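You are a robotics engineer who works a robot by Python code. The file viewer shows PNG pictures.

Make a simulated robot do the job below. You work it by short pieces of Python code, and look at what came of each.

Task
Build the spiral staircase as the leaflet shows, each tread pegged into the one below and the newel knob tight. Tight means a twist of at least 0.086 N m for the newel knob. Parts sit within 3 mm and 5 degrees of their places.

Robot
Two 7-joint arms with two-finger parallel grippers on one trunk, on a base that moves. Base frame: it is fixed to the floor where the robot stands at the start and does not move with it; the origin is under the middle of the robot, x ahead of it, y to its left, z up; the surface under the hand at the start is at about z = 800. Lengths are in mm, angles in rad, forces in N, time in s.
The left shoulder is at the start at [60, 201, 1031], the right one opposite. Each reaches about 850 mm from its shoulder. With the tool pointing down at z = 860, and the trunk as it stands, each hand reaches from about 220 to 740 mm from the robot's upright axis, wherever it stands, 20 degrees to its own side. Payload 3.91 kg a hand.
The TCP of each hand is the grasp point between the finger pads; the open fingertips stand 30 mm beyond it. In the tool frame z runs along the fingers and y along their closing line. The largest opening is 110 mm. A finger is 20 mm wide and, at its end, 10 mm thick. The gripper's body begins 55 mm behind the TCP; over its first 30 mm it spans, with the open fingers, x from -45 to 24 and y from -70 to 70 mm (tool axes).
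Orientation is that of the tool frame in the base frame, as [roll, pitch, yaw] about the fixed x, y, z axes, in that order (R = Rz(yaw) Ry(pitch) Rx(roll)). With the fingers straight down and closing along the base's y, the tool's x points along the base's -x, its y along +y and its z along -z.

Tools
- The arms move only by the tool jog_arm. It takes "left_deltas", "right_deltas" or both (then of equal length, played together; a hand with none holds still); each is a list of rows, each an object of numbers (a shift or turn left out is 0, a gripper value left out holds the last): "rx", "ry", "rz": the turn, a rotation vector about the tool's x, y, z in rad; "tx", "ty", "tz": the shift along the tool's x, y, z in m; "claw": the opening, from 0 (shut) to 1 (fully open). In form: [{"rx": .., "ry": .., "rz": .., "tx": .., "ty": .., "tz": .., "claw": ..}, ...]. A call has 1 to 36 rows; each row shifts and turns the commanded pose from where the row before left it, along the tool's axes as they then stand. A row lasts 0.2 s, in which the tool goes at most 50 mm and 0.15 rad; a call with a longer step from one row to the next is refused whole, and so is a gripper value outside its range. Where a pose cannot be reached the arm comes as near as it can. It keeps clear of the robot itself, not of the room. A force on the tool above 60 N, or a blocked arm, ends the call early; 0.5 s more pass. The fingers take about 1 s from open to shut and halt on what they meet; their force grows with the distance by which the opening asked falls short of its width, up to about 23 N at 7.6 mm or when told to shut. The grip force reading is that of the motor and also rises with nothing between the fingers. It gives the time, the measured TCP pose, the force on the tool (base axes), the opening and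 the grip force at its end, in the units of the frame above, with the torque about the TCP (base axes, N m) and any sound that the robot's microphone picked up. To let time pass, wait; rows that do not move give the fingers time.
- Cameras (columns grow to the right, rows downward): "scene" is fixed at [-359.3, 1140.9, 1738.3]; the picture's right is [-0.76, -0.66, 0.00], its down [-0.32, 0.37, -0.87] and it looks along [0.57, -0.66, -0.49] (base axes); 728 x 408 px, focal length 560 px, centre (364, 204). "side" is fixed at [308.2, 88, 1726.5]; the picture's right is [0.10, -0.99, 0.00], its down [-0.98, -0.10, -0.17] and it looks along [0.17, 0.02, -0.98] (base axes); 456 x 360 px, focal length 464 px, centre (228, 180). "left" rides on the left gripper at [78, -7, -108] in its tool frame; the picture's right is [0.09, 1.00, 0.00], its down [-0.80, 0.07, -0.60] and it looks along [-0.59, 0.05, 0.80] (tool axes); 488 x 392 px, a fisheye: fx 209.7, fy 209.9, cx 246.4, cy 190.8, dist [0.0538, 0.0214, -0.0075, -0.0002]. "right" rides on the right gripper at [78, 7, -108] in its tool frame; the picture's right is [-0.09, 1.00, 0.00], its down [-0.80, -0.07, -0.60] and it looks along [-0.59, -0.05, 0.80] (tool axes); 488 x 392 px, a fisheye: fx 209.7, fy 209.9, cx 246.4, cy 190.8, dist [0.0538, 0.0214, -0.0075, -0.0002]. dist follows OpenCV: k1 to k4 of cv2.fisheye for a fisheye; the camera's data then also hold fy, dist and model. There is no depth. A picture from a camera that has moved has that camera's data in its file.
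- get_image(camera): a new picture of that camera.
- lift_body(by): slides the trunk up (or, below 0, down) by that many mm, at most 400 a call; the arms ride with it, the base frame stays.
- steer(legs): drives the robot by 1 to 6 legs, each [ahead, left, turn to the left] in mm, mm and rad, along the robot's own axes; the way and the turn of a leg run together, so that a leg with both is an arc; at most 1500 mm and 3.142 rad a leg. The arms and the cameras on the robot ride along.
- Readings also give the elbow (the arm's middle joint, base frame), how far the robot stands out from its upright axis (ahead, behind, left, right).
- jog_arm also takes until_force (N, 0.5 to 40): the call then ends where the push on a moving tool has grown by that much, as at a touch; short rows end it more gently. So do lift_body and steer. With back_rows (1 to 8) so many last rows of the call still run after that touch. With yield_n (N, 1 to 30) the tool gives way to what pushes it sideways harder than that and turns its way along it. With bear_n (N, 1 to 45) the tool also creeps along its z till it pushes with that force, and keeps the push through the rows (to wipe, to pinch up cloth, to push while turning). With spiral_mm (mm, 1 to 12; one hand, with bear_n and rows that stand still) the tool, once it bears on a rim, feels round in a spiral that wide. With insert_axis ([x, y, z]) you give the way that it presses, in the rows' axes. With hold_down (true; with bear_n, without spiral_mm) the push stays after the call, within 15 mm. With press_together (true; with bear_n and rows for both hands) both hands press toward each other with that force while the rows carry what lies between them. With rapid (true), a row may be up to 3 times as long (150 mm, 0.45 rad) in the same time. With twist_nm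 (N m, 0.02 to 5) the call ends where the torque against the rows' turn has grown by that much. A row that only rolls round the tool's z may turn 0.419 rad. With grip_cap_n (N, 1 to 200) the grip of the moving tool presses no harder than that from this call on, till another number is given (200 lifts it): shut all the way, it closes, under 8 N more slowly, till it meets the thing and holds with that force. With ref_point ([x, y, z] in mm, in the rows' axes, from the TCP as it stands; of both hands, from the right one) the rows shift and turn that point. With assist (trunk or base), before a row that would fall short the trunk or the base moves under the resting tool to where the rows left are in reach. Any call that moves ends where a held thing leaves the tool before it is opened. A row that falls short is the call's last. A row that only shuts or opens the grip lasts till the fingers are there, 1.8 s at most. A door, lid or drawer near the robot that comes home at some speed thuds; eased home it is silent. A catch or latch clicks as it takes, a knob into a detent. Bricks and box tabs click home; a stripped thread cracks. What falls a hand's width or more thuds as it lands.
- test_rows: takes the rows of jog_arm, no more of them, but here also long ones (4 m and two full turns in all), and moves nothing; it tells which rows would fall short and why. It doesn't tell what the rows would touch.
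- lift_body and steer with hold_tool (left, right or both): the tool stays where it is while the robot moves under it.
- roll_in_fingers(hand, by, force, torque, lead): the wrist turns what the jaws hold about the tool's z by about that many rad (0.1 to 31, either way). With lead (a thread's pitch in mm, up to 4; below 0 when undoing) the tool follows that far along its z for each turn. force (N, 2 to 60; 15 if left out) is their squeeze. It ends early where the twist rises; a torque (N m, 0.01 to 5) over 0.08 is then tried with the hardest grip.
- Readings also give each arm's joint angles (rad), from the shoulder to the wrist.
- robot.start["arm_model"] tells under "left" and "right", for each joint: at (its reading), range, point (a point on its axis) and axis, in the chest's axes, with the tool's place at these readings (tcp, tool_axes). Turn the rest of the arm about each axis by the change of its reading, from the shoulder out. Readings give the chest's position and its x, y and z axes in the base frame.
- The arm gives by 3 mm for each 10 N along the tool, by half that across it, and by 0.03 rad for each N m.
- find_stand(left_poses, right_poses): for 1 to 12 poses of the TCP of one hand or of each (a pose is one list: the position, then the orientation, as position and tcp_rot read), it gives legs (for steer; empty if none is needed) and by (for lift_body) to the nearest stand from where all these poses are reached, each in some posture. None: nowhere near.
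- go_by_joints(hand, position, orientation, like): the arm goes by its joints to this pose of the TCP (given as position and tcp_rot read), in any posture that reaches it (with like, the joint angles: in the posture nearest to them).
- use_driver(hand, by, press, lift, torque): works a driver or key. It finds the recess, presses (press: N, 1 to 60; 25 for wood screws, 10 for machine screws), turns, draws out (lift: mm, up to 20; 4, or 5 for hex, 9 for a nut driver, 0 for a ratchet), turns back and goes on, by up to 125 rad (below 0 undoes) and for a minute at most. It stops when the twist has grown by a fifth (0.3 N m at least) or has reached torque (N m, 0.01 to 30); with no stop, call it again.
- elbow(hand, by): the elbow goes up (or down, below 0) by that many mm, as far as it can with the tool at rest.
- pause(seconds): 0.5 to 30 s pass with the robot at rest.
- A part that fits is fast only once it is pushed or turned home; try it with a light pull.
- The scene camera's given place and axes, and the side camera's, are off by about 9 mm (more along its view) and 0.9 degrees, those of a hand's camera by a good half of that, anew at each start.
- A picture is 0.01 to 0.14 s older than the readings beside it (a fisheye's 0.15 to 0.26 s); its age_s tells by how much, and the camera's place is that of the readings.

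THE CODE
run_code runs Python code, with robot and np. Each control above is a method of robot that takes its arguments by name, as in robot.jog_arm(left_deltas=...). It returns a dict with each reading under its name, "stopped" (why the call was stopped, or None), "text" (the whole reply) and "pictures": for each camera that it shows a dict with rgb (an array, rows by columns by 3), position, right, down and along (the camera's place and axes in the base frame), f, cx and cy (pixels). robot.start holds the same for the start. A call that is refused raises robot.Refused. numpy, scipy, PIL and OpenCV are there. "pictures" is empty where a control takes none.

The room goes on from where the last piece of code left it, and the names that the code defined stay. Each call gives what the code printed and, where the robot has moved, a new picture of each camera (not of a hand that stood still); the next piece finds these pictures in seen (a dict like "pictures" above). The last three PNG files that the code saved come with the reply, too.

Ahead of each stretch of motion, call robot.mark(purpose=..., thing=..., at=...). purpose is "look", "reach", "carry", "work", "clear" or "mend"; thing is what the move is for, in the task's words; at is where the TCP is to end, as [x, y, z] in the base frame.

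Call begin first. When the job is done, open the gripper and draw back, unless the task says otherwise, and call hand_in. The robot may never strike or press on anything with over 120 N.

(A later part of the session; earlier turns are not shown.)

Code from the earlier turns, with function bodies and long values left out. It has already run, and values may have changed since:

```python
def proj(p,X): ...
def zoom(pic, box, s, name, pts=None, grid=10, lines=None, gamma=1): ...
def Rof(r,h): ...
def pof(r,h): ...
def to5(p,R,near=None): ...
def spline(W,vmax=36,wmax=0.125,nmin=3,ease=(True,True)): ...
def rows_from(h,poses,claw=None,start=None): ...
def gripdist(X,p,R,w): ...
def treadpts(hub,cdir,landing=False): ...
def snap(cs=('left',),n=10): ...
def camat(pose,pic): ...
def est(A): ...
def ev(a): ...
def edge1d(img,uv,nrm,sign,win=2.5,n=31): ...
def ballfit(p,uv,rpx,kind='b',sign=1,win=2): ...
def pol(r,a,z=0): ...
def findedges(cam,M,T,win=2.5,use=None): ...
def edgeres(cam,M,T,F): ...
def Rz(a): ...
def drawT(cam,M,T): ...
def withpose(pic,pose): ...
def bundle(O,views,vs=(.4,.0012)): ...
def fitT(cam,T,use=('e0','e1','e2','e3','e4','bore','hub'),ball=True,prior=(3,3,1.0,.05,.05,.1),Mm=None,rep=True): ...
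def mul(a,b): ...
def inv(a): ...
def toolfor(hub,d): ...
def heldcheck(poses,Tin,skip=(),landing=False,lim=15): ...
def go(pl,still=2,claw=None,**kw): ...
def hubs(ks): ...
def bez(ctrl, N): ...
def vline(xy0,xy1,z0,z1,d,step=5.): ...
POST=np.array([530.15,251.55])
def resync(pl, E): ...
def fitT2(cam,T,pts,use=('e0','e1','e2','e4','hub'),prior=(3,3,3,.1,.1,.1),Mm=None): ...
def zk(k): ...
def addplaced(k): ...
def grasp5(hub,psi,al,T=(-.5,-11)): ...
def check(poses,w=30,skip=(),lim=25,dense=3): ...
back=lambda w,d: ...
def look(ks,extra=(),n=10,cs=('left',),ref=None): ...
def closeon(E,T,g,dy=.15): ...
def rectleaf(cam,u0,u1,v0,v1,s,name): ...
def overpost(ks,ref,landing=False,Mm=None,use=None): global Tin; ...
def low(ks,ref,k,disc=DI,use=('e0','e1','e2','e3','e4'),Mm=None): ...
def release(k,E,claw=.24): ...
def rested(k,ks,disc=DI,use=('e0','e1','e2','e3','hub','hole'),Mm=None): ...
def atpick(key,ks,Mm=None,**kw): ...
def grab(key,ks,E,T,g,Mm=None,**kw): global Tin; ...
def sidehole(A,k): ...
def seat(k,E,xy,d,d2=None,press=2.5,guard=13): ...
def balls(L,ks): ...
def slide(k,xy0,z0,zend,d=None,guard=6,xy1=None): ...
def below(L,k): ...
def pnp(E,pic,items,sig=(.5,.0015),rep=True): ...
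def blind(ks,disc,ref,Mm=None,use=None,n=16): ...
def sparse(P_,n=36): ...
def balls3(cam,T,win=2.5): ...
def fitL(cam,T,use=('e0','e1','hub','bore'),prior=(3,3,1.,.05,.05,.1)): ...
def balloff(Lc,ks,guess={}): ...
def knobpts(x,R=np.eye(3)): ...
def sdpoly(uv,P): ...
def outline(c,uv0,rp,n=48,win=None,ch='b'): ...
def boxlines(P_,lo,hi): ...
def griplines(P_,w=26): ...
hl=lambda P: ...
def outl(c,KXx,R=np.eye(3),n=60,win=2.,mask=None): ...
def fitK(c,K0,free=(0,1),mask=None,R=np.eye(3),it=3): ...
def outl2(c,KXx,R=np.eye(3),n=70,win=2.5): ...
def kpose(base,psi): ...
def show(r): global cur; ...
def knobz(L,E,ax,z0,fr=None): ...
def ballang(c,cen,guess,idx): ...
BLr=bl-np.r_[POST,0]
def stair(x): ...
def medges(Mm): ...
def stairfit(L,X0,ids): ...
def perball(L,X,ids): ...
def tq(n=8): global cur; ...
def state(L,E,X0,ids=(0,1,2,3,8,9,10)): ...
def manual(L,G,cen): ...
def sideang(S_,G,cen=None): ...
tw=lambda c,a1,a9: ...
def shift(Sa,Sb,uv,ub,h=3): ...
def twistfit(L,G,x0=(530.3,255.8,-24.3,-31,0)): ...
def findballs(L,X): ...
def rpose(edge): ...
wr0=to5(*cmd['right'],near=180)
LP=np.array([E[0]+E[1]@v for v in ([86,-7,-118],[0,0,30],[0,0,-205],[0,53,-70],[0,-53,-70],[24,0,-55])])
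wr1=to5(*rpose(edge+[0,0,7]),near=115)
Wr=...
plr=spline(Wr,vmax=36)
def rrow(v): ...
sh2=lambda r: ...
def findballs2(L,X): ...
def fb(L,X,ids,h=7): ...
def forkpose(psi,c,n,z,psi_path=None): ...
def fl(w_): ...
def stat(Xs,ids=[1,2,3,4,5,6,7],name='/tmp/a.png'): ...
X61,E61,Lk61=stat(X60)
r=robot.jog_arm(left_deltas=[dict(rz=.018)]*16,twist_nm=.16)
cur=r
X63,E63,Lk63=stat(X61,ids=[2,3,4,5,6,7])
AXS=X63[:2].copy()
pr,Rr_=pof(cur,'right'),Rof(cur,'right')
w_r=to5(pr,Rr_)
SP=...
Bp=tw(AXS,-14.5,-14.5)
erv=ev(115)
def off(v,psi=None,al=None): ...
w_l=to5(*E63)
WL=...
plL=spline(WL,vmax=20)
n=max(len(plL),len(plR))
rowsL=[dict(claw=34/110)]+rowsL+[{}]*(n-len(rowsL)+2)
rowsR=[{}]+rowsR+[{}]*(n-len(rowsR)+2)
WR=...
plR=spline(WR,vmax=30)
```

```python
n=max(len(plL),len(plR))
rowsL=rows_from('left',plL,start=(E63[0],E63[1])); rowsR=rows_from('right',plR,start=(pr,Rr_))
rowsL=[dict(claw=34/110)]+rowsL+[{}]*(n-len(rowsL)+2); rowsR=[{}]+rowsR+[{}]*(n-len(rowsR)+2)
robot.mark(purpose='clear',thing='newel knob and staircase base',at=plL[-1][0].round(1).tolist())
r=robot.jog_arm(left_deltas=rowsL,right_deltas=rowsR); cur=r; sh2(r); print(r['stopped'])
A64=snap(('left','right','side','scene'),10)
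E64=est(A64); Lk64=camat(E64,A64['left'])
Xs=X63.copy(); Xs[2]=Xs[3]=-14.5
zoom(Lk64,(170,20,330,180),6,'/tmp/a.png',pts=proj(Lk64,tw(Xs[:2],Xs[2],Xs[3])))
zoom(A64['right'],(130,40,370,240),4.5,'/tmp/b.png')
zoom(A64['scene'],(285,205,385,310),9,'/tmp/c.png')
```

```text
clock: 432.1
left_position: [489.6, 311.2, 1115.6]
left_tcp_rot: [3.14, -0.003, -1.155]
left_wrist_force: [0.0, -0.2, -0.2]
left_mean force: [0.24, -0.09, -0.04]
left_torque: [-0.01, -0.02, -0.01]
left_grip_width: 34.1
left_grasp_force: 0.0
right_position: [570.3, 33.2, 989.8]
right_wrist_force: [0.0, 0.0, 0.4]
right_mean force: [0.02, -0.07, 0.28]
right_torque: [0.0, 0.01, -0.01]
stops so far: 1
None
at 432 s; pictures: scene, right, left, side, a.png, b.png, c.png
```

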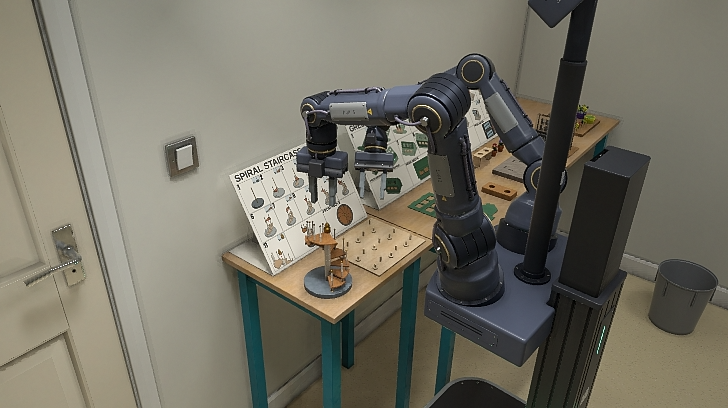

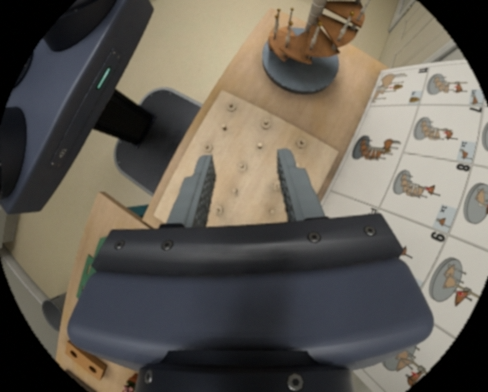

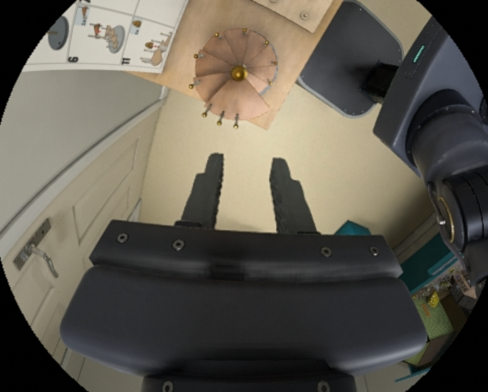

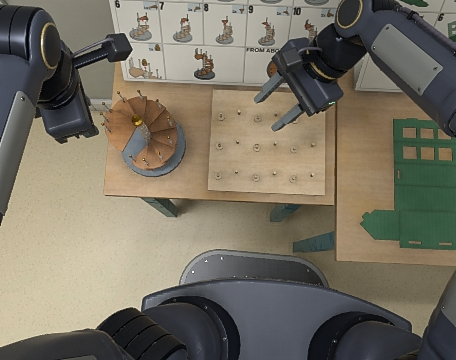

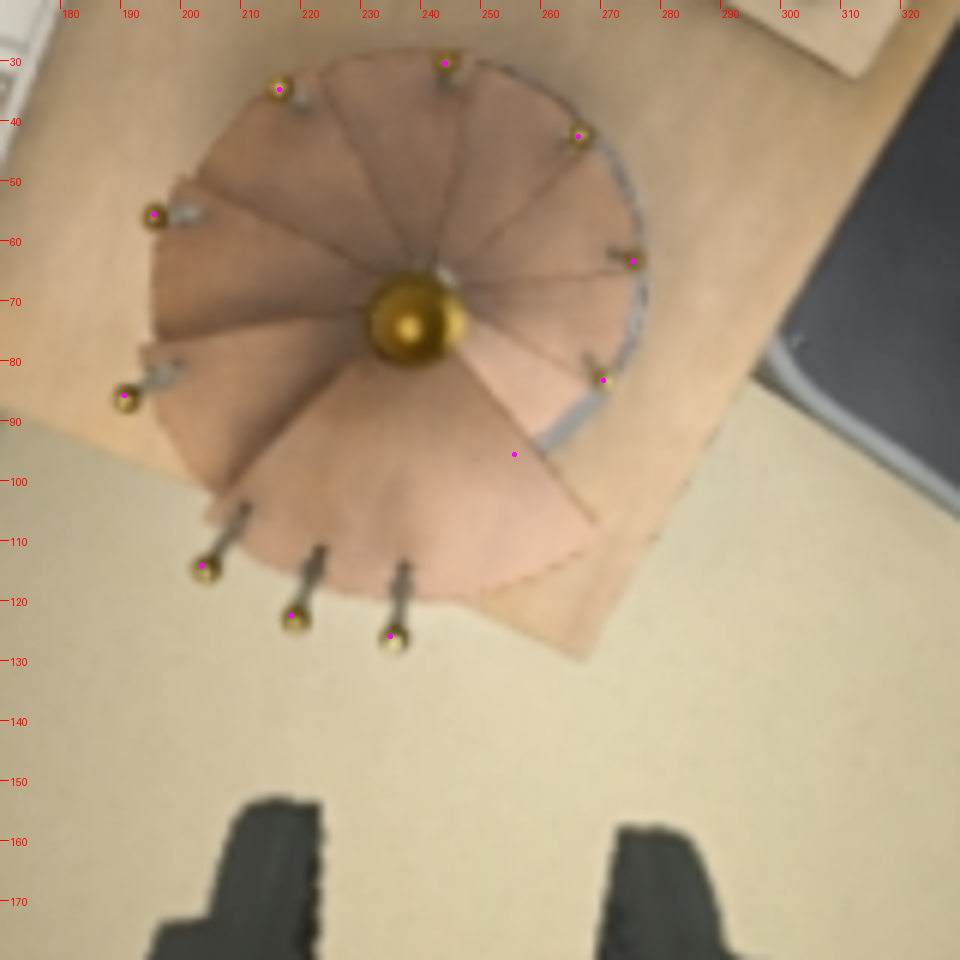

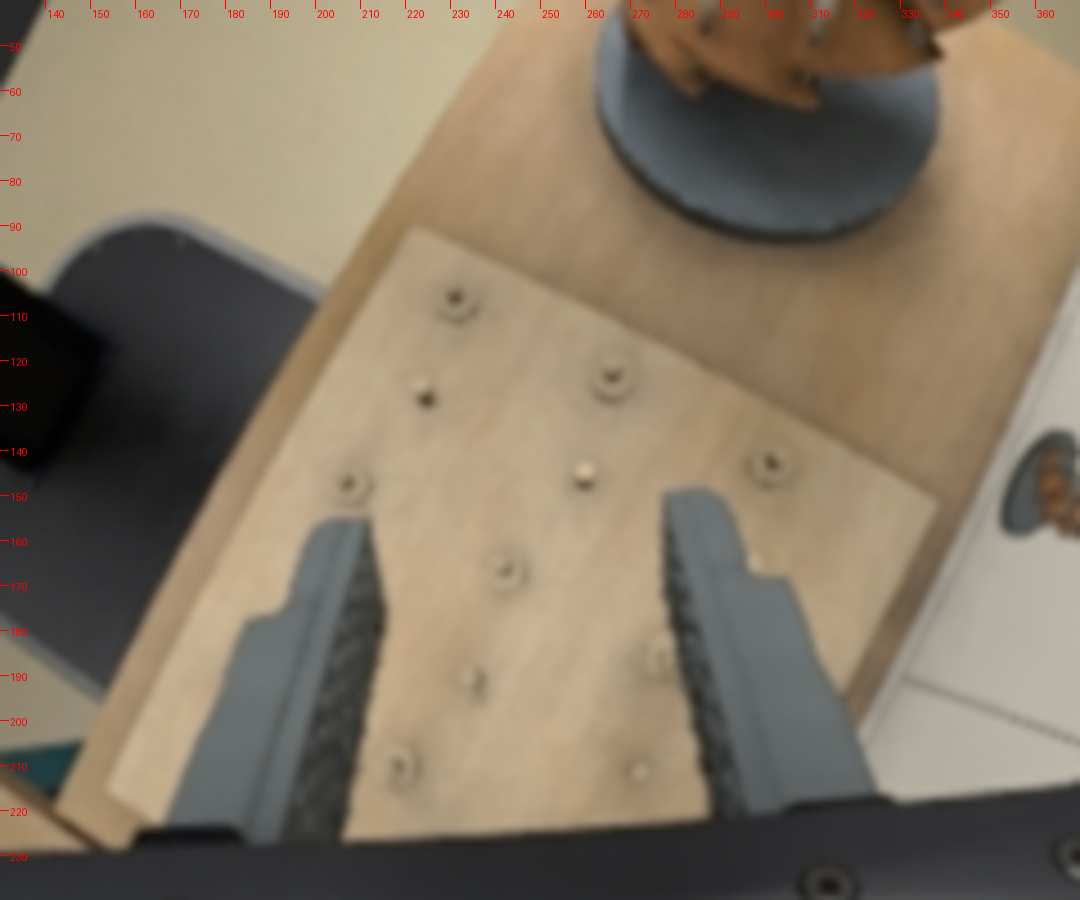

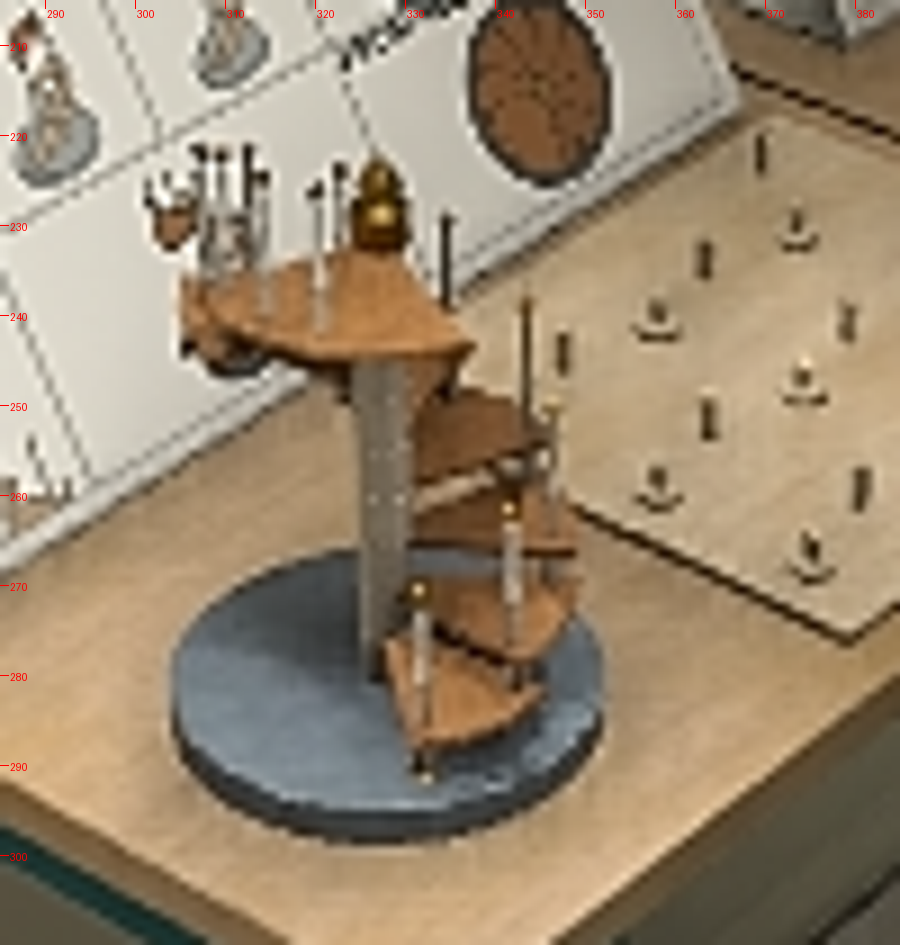

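```python
G=fb(Lk64,Xs,[1,2,3,4,5,6,7,8,9,10],h=3)
X64=twistfit(Lk64,G,Xs)
K,o=knobz(Lk64,E64,X64[:2],967)
print('start post',POST)
zoom(A64['side'],(80,75,200,190),8,'/tmp/a.png')
zoom(A64['right'],(245,0,375,105),7,'/tmp/b.png')
```

```text
[523.64 266.29 -14.91 -13.72   1.16] 1.14
{2: (-14.9, 48.2), 3: (-14.3, 50.0), 4: (-14.7, 50.2), 5: (-14.5, 50.3), 6: (-14.2, 50.1), 7: (-13.9, 49.9), 8: (-13.6, 50.1), 9: (-13.5, 50.4), 10: (-13.6, 50.3), 11: (-14.1, 50.7)}
knob [523.66 266.29 968.56] bias -0.18 in tool [ 55.21 -13.87 146.55]
start post [530.15 251.55]
at 432 s; pictures: a.png, b.png
```

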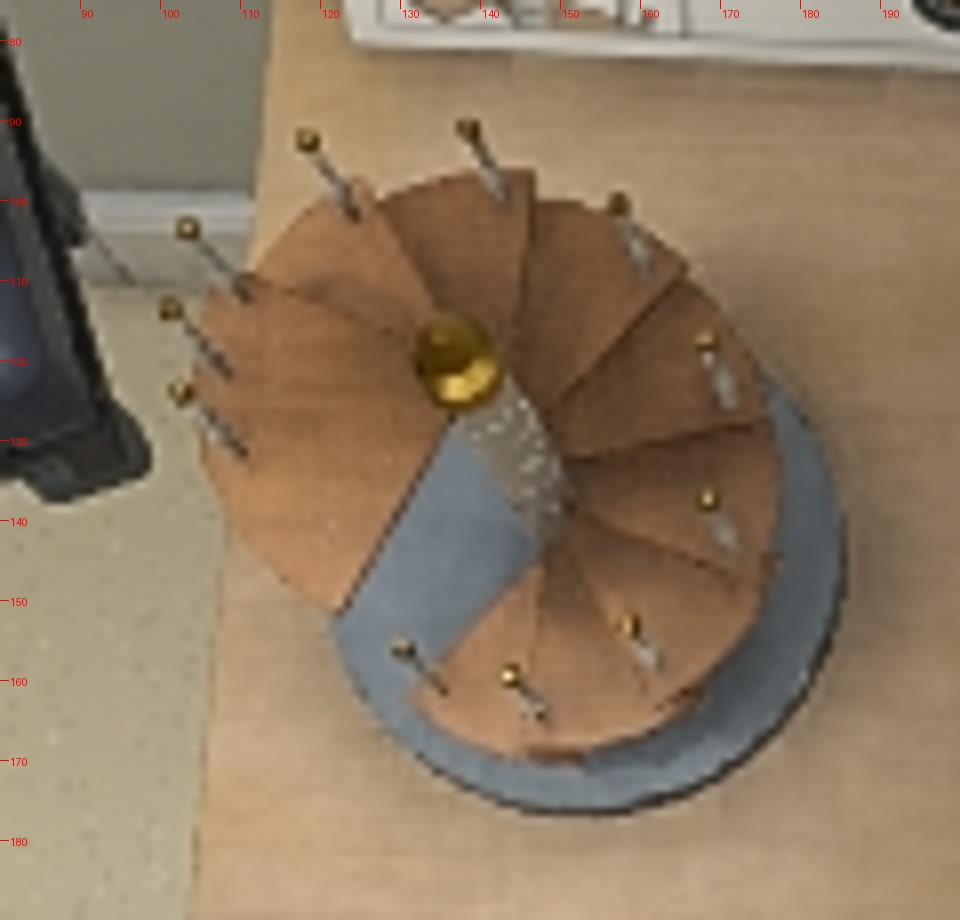

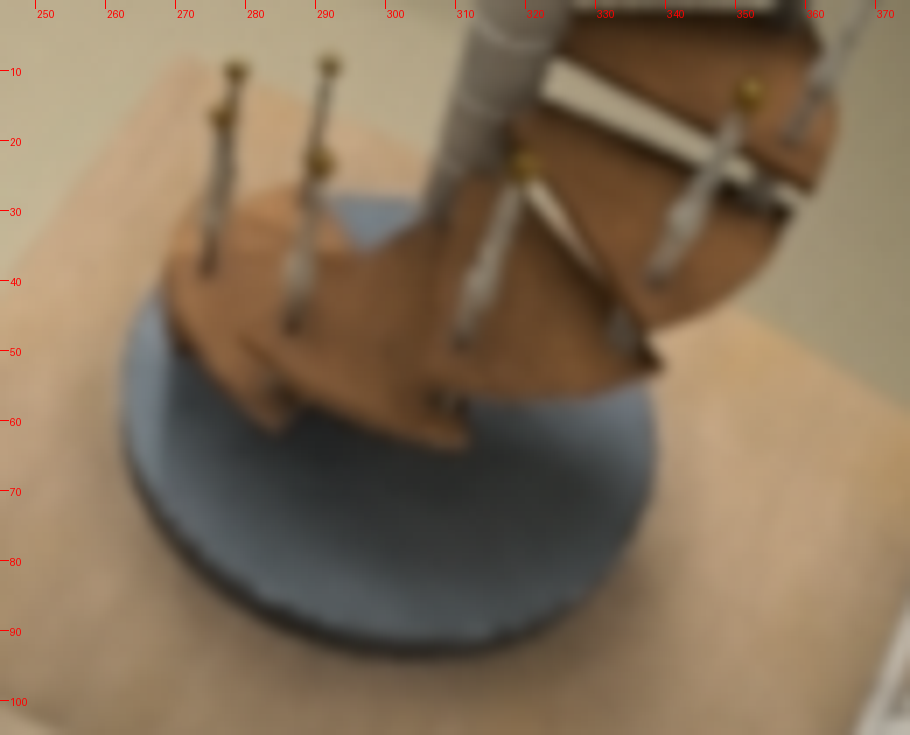

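Request:
hand_in()

```text
Handed in.
```

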